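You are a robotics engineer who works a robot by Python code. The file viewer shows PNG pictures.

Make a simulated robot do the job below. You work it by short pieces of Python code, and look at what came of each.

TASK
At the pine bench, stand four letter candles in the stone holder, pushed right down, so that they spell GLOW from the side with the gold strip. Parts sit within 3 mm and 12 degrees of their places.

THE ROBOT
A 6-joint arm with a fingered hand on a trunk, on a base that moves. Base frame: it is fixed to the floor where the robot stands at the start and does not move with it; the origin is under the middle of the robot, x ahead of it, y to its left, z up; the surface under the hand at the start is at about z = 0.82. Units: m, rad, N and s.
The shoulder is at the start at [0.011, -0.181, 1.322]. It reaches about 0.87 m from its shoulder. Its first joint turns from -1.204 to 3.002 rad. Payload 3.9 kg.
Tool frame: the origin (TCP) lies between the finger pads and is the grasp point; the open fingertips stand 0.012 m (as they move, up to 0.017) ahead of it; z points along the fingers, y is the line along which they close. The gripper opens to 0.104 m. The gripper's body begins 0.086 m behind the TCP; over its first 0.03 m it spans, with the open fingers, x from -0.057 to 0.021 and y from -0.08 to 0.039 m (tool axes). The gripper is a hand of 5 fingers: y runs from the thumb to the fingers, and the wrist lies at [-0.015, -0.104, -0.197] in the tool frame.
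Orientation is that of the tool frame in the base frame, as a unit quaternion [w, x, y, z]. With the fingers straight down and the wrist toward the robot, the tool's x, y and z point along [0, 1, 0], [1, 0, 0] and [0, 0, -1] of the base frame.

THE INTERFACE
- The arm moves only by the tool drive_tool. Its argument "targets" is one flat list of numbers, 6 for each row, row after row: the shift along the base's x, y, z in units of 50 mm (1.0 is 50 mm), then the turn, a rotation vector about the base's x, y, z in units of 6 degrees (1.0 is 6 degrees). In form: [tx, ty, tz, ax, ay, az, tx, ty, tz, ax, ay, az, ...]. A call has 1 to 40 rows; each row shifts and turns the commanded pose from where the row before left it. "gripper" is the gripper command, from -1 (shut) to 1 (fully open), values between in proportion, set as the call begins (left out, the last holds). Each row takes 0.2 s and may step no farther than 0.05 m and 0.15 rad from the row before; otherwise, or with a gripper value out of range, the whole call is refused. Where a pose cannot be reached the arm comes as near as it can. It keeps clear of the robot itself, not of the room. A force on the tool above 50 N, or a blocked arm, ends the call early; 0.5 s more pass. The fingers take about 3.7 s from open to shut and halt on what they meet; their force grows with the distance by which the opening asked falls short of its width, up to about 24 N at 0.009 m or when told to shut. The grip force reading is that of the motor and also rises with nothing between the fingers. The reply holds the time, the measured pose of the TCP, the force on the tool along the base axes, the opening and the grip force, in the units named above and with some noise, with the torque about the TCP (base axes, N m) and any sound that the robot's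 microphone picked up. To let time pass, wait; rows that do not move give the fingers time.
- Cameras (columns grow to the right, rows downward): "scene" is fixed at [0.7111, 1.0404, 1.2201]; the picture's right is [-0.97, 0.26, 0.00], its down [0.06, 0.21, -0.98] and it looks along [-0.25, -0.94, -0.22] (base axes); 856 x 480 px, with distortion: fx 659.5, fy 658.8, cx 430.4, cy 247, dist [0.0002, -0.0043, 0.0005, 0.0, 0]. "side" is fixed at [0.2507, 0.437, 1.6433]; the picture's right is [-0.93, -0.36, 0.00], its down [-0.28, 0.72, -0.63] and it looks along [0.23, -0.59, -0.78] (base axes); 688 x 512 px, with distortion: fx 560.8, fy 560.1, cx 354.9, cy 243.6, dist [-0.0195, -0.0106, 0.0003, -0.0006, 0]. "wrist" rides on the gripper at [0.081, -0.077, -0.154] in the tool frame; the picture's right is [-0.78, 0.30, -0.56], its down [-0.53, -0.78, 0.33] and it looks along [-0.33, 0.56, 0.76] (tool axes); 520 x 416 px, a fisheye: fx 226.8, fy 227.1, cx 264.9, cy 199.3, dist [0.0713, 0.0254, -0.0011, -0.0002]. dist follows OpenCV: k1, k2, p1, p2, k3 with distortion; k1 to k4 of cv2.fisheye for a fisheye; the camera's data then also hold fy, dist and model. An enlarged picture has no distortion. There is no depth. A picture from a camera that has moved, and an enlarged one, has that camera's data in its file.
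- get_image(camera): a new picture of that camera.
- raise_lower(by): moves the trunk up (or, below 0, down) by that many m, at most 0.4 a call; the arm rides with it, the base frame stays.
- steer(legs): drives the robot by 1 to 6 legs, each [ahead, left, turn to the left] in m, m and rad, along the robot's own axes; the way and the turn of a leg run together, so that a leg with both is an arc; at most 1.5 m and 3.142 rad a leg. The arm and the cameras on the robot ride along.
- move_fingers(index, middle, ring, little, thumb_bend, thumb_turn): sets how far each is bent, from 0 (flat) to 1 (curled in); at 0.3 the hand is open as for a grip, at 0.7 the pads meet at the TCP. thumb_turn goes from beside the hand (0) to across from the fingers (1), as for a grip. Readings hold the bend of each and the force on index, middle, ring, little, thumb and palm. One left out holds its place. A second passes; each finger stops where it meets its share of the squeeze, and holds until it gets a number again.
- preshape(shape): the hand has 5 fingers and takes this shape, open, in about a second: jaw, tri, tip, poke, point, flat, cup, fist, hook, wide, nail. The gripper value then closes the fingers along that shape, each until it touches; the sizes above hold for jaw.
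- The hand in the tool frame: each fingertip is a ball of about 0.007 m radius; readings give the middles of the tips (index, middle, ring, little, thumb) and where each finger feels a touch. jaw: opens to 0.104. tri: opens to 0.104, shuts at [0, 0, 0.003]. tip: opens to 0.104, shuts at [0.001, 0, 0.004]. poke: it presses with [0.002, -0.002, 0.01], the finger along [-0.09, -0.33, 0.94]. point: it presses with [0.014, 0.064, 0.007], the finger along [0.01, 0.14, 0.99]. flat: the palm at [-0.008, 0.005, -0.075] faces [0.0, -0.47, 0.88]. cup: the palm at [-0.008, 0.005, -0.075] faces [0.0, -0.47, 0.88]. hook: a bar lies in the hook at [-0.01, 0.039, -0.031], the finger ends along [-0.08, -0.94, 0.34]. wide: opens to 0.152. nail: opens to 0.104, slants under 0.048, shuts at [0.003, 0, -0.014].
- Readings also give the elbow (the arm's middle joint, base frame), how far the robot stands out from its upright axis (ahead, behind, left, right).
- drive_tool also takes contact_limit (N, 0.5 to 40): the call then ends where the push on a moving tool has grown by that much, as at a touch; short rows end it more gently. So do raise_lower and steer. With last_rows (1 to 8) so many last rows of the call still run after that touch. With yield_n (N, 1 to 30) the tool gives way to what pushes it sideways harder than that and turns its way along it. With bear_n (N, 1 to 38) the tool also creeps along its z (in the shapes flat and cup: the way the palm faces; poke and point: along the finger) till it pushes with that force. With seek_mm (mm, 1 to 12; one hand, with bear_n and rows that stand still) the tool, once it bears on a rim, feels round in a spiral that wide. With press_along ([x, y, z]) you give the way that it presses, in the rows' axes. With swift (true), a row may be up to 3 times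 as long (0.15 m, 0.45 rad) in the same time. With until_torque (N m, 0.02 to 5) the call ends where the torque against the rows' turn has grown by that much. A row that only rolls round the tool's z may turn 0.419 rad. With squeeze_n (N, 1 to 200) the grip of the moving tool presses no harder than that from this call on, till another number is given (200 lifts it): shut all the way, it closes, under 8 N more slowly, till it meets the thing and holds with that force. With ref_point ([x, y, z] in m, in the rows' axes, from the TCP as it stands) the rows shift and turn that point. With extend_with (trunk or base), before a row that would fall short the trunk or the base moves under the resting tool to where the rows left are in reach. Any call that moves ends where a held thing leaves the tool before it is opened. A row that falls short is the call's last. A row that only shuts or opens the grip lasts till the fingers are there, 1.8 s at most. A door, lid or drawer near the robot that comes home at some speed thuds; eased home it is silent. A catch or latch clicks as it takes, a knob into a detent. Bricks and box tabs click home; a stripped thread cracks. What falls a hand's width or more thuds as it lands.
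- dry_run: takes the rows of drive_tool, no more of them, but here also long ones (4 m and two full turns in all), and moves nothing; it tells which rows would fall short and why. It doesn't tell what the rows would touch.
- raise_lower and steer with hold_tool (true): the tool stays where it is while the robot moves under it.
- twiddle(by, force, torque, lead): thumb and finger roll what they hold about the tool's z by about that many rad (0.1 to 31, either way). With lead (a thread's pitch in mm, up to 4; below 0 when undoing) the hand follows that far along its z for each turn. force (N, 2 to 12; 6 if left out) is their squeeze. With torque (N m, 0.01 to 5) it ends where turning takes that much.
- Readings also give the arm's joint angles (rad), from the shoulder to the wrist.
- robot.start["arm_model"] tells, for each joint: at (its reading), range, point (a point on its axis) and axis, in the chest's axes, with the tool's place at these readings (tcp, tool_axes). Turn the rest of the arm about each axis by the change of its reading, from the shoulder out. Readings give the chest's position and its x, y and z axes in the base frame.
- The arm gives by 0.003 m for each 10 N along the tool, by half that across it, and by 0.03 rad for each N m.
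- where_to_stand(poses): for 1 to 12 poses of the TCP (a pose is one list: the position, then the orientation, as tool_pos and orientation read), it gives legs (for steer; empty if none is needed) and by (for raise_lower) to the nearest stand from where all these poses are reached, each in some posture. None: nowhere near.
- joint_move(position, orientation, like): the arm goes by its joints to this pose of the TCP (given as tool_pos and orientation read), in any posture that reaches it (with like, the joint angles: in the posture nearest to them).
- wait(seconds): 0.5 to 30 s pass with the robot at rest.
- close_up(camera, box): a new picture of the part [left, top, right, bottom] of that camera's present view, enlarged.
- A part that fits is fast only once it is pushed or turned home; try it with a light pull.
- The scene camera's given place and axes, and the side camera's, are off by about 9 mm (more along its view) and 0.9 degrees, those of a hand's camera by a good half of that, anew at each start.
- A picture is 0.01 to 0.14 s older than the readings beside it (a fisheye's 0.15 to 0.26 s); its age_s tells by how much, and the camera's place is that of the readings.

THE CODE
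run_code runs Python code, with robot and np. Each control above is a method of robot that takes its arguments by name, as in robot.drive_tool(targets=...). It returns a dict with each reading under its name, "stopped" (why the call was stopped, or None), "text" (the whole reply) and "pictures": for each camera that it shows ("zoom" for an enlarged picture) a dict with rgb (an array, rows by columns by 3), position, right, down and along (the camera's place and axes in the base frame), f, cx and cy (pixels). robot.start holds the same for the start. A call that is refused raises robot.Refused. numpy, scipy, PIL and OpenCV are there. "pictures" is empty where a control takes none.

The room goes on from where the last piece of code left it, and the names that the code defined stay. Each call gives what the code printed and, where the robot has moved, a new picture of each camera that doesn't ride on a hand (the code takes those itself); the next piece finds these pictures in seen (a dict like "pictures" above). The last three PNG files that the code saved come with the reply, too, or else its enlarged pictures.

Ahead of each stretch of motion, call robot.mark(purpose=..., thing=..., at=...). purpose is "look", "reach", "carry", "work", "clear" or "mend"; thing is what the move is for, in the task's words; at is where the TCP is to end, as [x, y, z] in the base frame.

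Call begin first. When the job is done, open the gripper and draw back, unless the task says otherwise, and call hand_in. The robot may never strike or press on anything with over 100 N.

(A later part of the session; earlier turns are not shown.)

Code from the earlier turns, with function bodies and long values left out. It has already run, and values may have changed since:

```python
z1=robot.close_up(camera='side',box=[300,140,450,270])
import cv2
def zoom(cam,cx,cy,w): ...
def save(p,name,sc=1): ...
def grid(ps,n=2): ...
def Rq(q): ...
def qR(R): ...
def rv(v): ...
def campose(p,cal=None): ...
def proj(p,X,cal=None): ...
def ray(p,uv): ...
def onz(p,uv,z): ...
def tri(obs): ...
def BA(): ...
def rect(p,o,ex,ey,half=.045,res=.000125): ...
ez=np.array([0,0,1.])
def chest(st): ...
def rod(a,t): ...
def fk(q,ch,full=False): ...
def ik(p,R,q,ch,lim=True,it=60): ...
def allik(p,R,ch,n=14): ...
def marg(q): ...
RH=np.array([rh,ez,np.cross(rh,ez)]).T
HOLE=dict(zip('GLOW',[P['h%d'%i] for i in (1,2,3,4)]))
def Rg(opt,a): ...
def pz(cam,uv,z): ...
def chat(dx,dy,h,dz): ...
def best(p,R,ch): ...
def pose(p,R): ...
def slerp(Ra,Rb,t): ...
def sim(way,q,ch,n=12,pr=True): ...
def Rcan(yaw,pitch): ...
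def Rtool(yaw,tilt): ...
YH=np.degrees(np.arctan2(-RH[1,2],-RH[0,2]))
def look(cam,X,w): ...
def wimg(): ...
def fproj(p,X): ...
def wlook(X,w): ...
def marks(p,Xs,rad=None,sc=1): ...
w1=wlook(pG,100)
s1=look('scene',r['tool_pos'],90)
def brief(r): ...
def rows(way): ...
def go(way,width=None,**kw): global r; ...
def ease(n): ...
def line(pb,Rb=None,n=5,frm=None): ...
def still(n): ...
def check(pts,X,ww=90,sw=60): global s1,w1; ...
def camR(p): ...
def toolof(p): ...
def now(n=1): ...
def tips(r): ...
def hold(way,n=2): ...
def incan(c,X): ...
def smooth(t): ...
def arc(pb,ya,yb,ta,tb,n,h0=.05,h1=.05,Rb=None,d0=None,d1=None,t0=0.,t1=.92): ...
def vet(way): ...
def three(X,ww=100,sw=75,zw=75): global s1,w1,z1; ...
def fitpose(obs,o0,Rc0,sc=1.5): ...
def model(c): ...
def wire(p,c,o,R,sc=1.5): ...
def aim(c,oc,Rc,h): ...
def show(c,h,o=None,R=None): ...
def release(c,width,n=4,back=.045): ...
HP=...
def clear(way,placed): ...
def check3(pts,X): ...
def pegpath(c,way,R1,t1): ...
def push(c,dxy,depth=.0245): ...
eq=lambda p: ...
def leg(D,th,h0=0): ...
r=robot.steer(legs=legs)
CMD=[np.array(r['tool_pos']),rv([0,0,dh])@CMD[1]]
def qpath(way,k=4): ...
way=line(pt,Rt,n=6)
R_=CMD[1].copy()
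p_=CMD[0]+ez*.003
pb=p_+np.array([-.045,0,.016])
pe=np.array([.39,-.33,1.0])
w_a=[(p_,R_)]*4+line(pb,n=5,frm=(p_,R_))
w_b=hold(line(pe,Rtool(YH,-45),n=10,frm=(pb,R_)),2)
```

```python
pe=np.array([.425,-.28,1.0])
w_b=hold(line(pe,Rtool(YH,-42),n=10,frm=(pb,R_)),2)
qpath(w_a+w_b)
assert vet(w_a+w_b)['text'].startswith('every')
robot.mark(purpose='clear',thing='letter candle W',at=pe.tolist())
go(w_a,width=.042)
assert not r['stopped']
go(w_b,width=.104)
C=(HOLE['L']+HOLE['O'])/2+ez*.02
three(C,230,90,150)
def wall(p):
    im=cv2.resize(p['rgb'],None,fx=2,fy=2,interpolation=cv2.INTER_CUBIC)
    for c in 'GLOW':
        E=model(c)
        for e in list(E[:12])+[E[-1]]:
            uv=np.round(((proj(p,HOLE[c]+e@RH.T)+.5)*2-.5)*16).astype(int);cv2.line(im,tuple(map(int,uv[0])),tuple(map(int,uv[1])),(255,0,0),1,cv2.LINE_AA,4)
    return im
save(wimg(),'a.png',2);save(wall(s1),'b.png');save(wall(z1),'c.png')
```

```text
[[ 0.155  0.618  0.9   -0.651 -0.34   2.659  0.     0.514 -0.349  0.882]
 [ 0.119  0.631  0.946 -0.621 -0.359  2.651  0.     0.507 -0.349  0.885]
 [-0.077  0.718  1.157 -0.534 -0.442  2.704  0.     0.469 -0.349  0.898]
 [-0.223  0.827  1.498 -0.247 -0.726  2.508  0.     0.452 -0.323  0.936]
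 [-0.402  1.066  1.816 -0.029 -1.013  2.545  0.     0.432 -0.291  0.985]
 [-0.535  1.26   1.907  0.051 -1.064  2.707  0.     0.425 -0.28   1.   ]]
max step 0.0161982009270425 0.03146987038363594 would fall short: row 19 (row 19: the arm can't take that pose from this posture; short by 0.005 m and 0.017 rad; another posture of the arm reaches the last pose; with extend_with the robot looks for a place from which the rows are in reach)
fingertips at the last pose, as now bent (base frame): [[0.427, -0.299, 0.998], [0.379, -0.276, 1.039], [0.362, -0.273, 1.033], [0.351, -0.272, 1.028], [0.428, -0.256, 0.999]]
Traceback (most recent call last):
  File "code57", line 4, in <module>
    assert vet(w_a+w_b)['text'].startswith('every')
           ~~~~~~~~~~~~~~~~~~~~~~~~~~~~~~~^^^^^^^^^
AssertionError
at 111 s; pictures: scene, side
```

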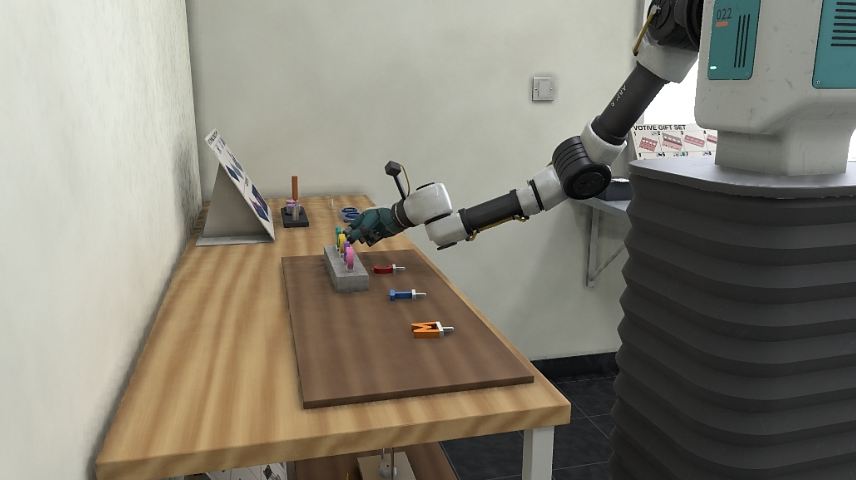

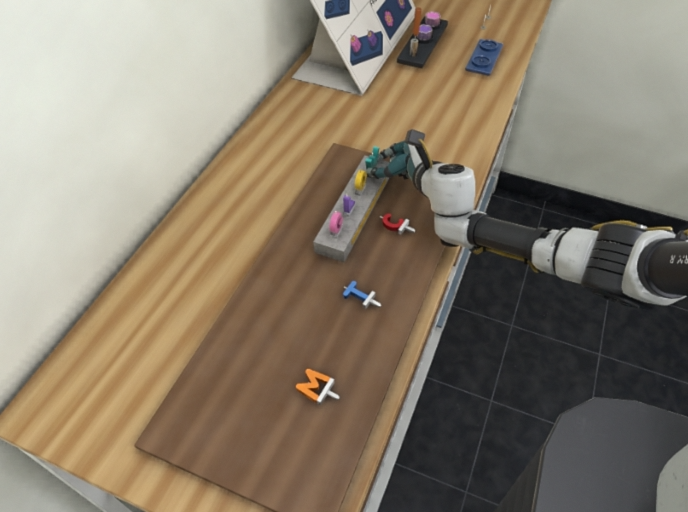

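```python
pe=np.array([.435,-.27,.995])
w_b=hold(line(pe,Rtool(25,-35),n=10,frm=(pb,R_)),2)
qpath(w_a+w_b)
assert vet(w_a+w_b)['text'].startswith('every')
HP[6,1]=.058;HP[7,1]=-.059;clear(w_b,'GLOW')
robot.mark(purpose='clear',thing='letter candle W',at=pe.tolist())
go(w_a,width=.042)
assert not r['stopped']
go(w_b,width=.104)
C=(HOLE['L']+HOLE['O'])/2+ez*.02
three(C,230,90,150)
def wall(p):
    im=cv2.resize(p['rgb'],None,fx=2,fy=2,interpolation=cv2.INTER_CUBIC)
    for c in 'GLOW':
        E=model(c)
        for e in list(E[:12])+[E[-1]]:
            uv=np.round(((proj(p,HOLE[c]+e@RH.T)+.5)*2-.5)*16).astype(int);cv2.line(im,tuple(map(int,uv[0])),tuple(map(int,uv[1])),(255,0,0),1,cv2.LINE_AA,4)
    return im
save(wimg(),'a.png',2);save(wall(s1),'b.png');save(wall(z1),'c.png')
```

```text
[[ 0.155  0.618  0.9   -0.651 -0.34   2.659  0.     0.514 -0.349  0.882]
 [ 0.119  0.631  0.946 -0.621 -0.359  2.651  0.     0.507 -0.349  0.885]
 [-0.077  0.718  1.157 -0.534 -0.442  2.704  0.     0.469 -0.349  0.898]
 [-0.258  0.888  1.478 -0.149 -0.572  2.37   0.     0.456 -0.32   0.935]
 [-0.609  1.34   1.723  0.055 -0.573  2.519  0.009  0.44  -0.282  0.98 ]
 [-0.714  1.513  1.804  0.185 -0.504  2.508  0.059  0.435 -0.27   0.995]]
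max step 0.016065723273150694 0.0730230349398892 would fall short: row 17, 18, 19 (row 17: the arm can't take that pose from this posture; short by 0.013 m and 0.052 rad; no clear posture reaches the last pose from here; it does with the base -0.071 m ahead and 0.071 to the left; it does with the tool turned by [-0.192, -0.087, -0.157] rad about the base axes; with extend_with the robot looks for a place from which the rows are in reach)
fingertips at the last pose, as now bent (base frame): [[0.445, -0.286, 0.992], [0.397, -0.284, 1.039], [0.379, -0.289, 1.035], [0.368, -0.294, 1.032], [0.427, -0.247, 0.994]]
Traceback (most recent call last):
  File "code58", line 4, in <module>
    assert vet(w_a+w_b)['text'].startswith('every')
           ~~~~~~~~~~~~~~~~~~~~~~~~~~~~~~~^^^^^^^^^
AssertionError
at 111 s; pictures: scene, side
```

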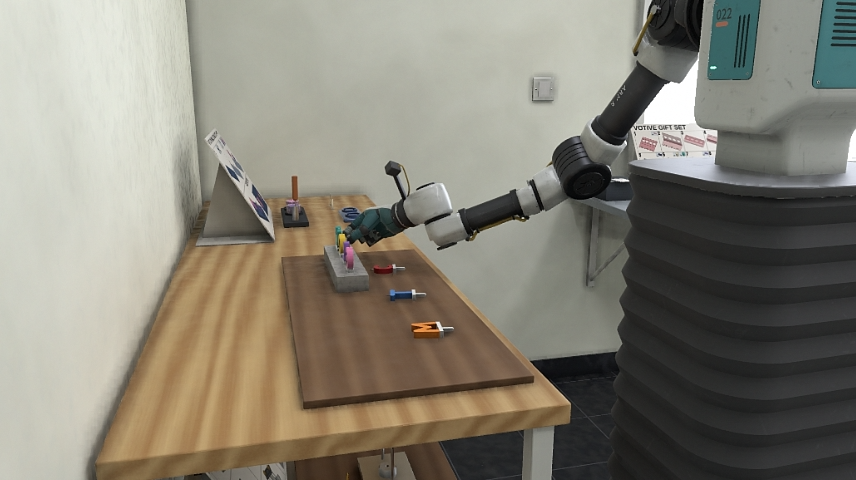

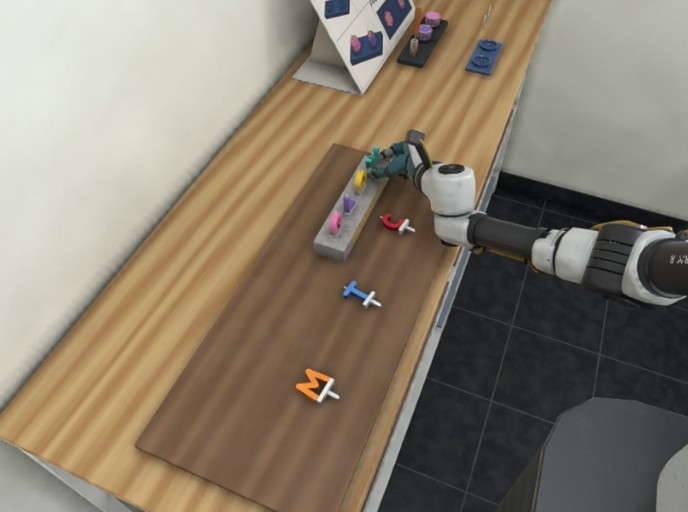

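```python
for pe in (np.array([.44,-.29,1.0]),np.array([.45,-.27,.995]),np.array([.46,-.27,.99])):
    w_b=hold(line(pe,R_,n=10,frm=(pb,R_)),2)
    ok=vet(w_a+w_b)['text'].startswith('every')
    if ok: break
qpath(w_a+w_b);assert ok
HP[6,1]=.058;HP[7,1]=-.059;clear(w_b,'GLOW')
robot.mark(purpose='clear',thing='letter candle W',at=pe.tolist())
go(w_a,width=.042)
assert not r['stopped']
go(w_b,width=.104)
C=(HOLE['L']+HOLE['O'])/2+ez*.02
three(C,230,90,150)
def wall(p):
    im=cv2.resize(p['rgb'],None,fx=2,fy=2,interpolation=cv2.INTER_CUBIC)
    for c in 'GLOW':
        E=model(c)
        for e in list(E[:12])+[E[-1]]:
            uv=np.round(((proj(p,HOLE[c]+e@RH.T)+.5)*2-.5)*16).astype(int);cv2.line(im,tuple(map(int,uv[0])),tuple(map(int,uv[1])),(255,0,0),1,cv2.LINE_AA,4)
    return im
save(wimg(),'a.png',2);save(wall(s1),'b.png');save(wall(z1),'c.png')
```

```text
max step 0.01503149837828442 0.0 every row is in reach
fingertips at the last pose, as now bent (base frame): [[0.443, -0.309, 0.998], [0.386, -0.286, 1.026], [0.371, -0.283, 1.016], [0.361, -0.282, 1.008], [0.443, -0.266, 1.0]]
[[ 0.155  0.618  0.9   -0.651 -0.34   2.659  0.     0.514 -0.349  0.882]
 [ 0.119  0.631  0.946 -0.621 -0.359  2.651  0.     0.507 -0.349  0.885]
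 [-0.077  0.718  1.157 -0.534 -0.442  2.704  0.     0.469 -0.349  0.898]
 [-0.215  0.803  1.419 -0.404 -0.617  2.68   0.     0.458 -0.327  0.936]
 [-0.39   0.972  1.687 -0.314 -0.809  2.787  0.     0.444 -0.299  0.985]
 [-0.464  1.059  1.764 -0.292 -0.868  2.868  0.     0.44  -0.29   1.   ]]
clear of candles 0.038 lowest body 0.872
{'stopped': None, 't': 112.9, 'tool_pos': [0.4661, -0.3487, 0.8978], 'contact_force': [-0.2, -0.4, -0.1], 'ft_torque': [0.01, 0.03, -0.02], 'grip_width': 0.0421, 'grip_force': 0.1, 'finger forces': [0.1, 0.1, 0.0, 0.1, 0.1, 0.0], 'joint angles': [-0.103, 0.726, 0.0, 1.194, -0.527, -0.463, 2.714]}
 tips [0.0002, 0.0287, 0.0032] [-0.0007, -0.0307, 0.0029] err mm [-2.5  0.6 -0.4] deg [ 0.25 -0.09 -0.15]
  {"joints allow a turn about the tool's z of": [2.269, 0.0]}
{'stopped': None, 't': 115.5, 'tool_pos': [0.4383, -0.2886, 1.0005], 'contact_force': [-0.8, 0.0, 0.4], 'ft_torque': [-0.03, -0.02, -0.02], 'grip_width': 0.0988, 'grip_force': 0.1, 'finger forces': [0.1, 0.1, 0.0, 0.0, 0.0, 0.0], 'joint angles': [-0.49, 1.086, 0.0, 1.789, -0.291, -0.89, 2.902]}
 tips [-0.0004, 0.058, 0.0016] [-0.0004, -0.0584, 0.0025] err mm [-1.7  1.4  0.5] deg [ 0.25 -0.09 -0.15]
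  {'mean force': [-0.15, 0.0, 0.48], "joints allow a turn about the tool's z of": [0.349, -0.349]}
at 115 s; pictures: scene, side, a.png, b.png, c.png
```

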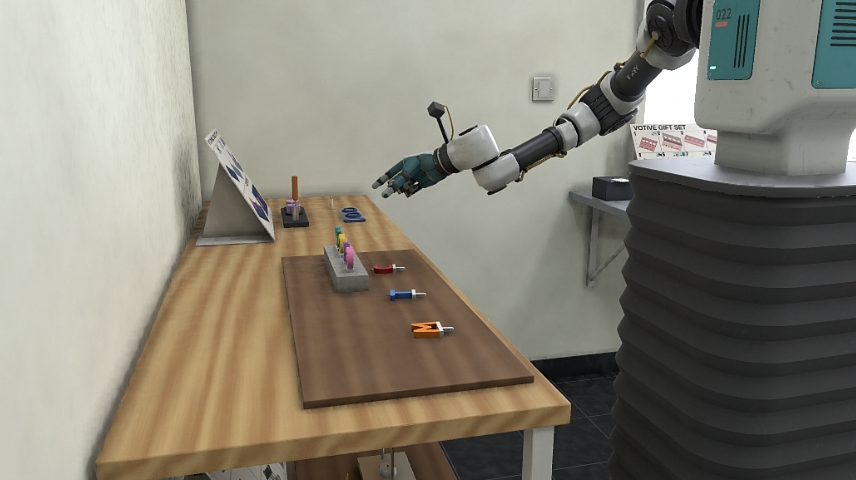

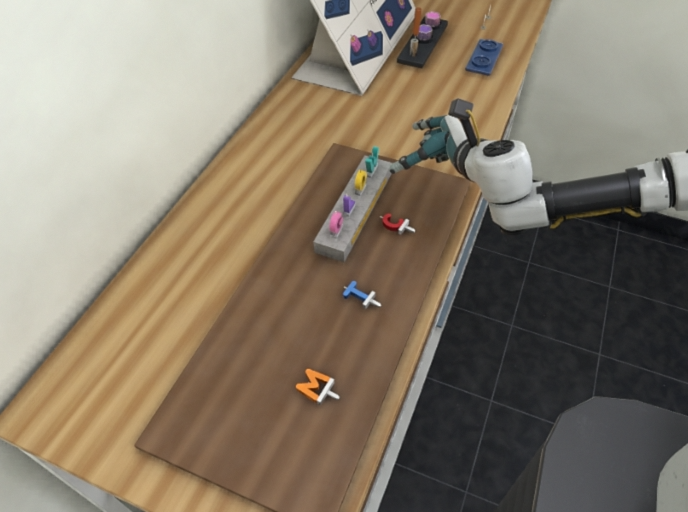

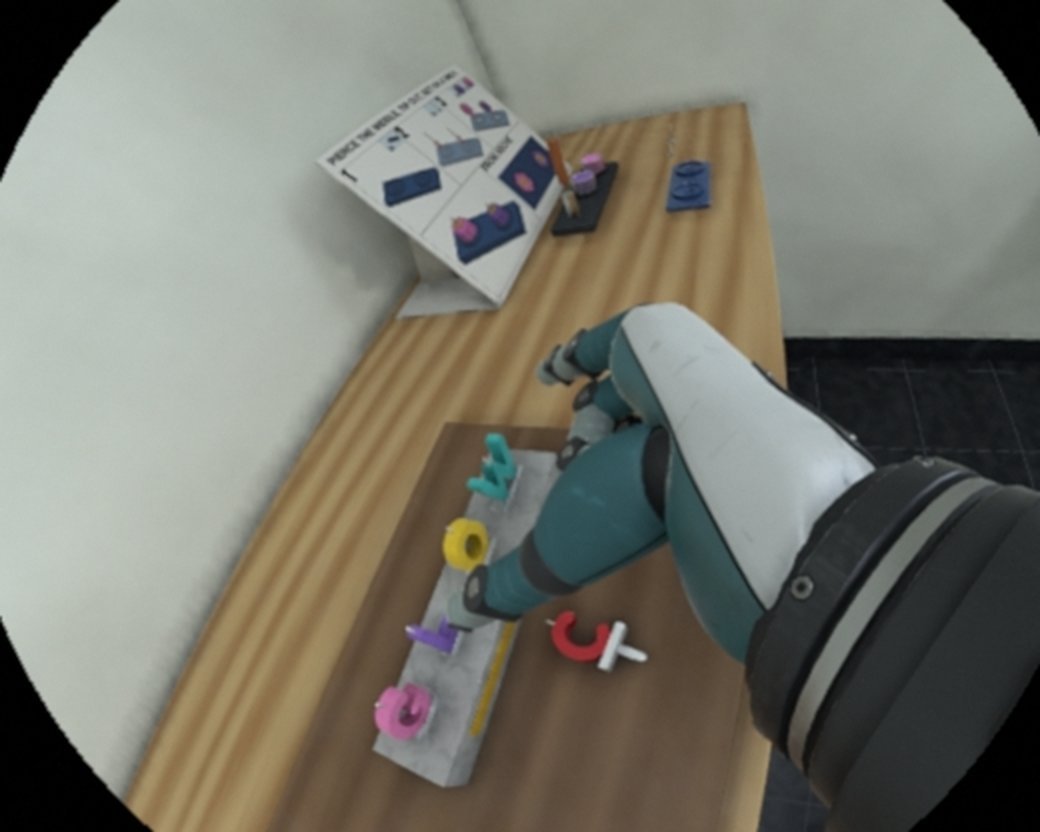

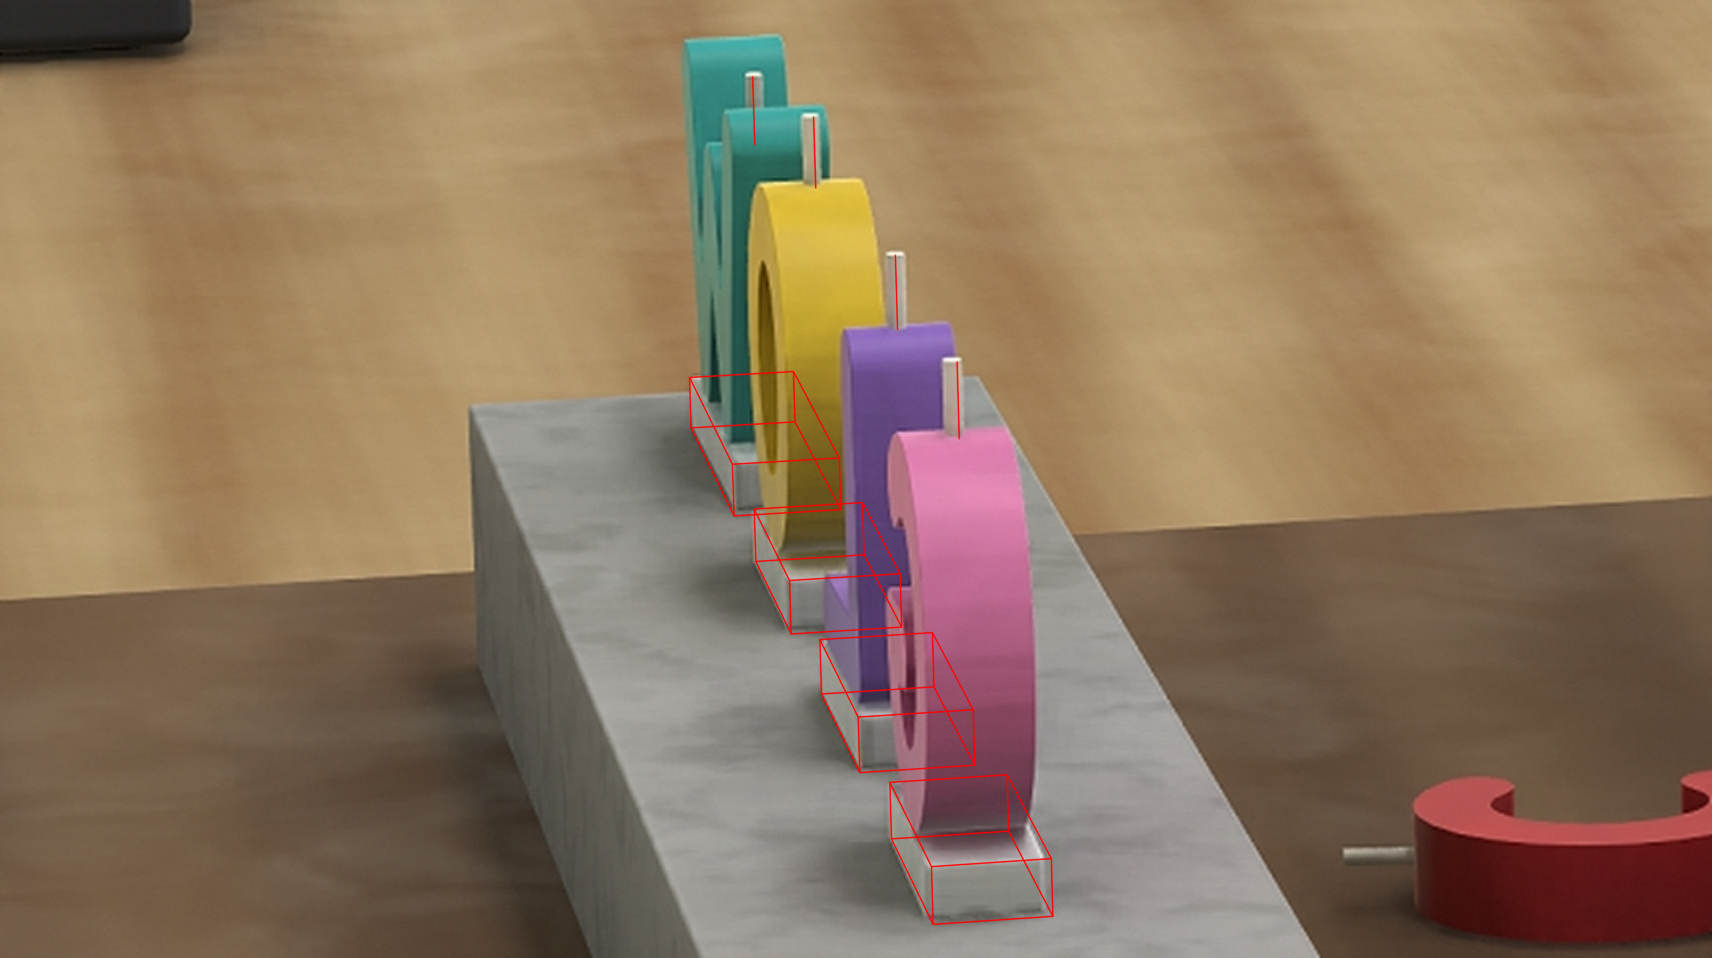

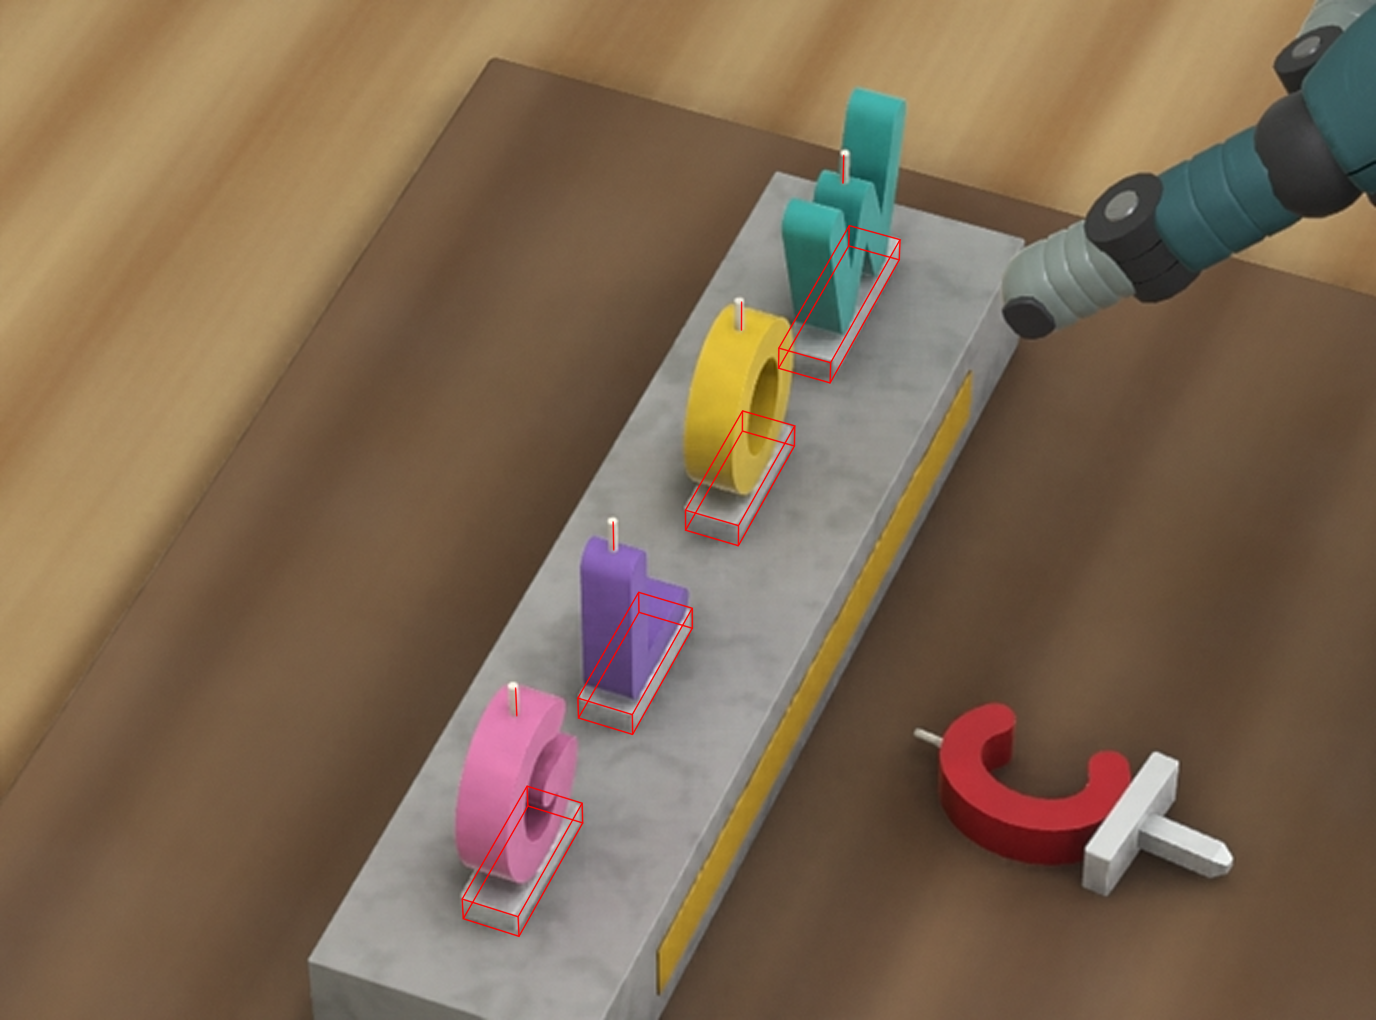

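Request:
hand_in()

```text
Handed in.
```

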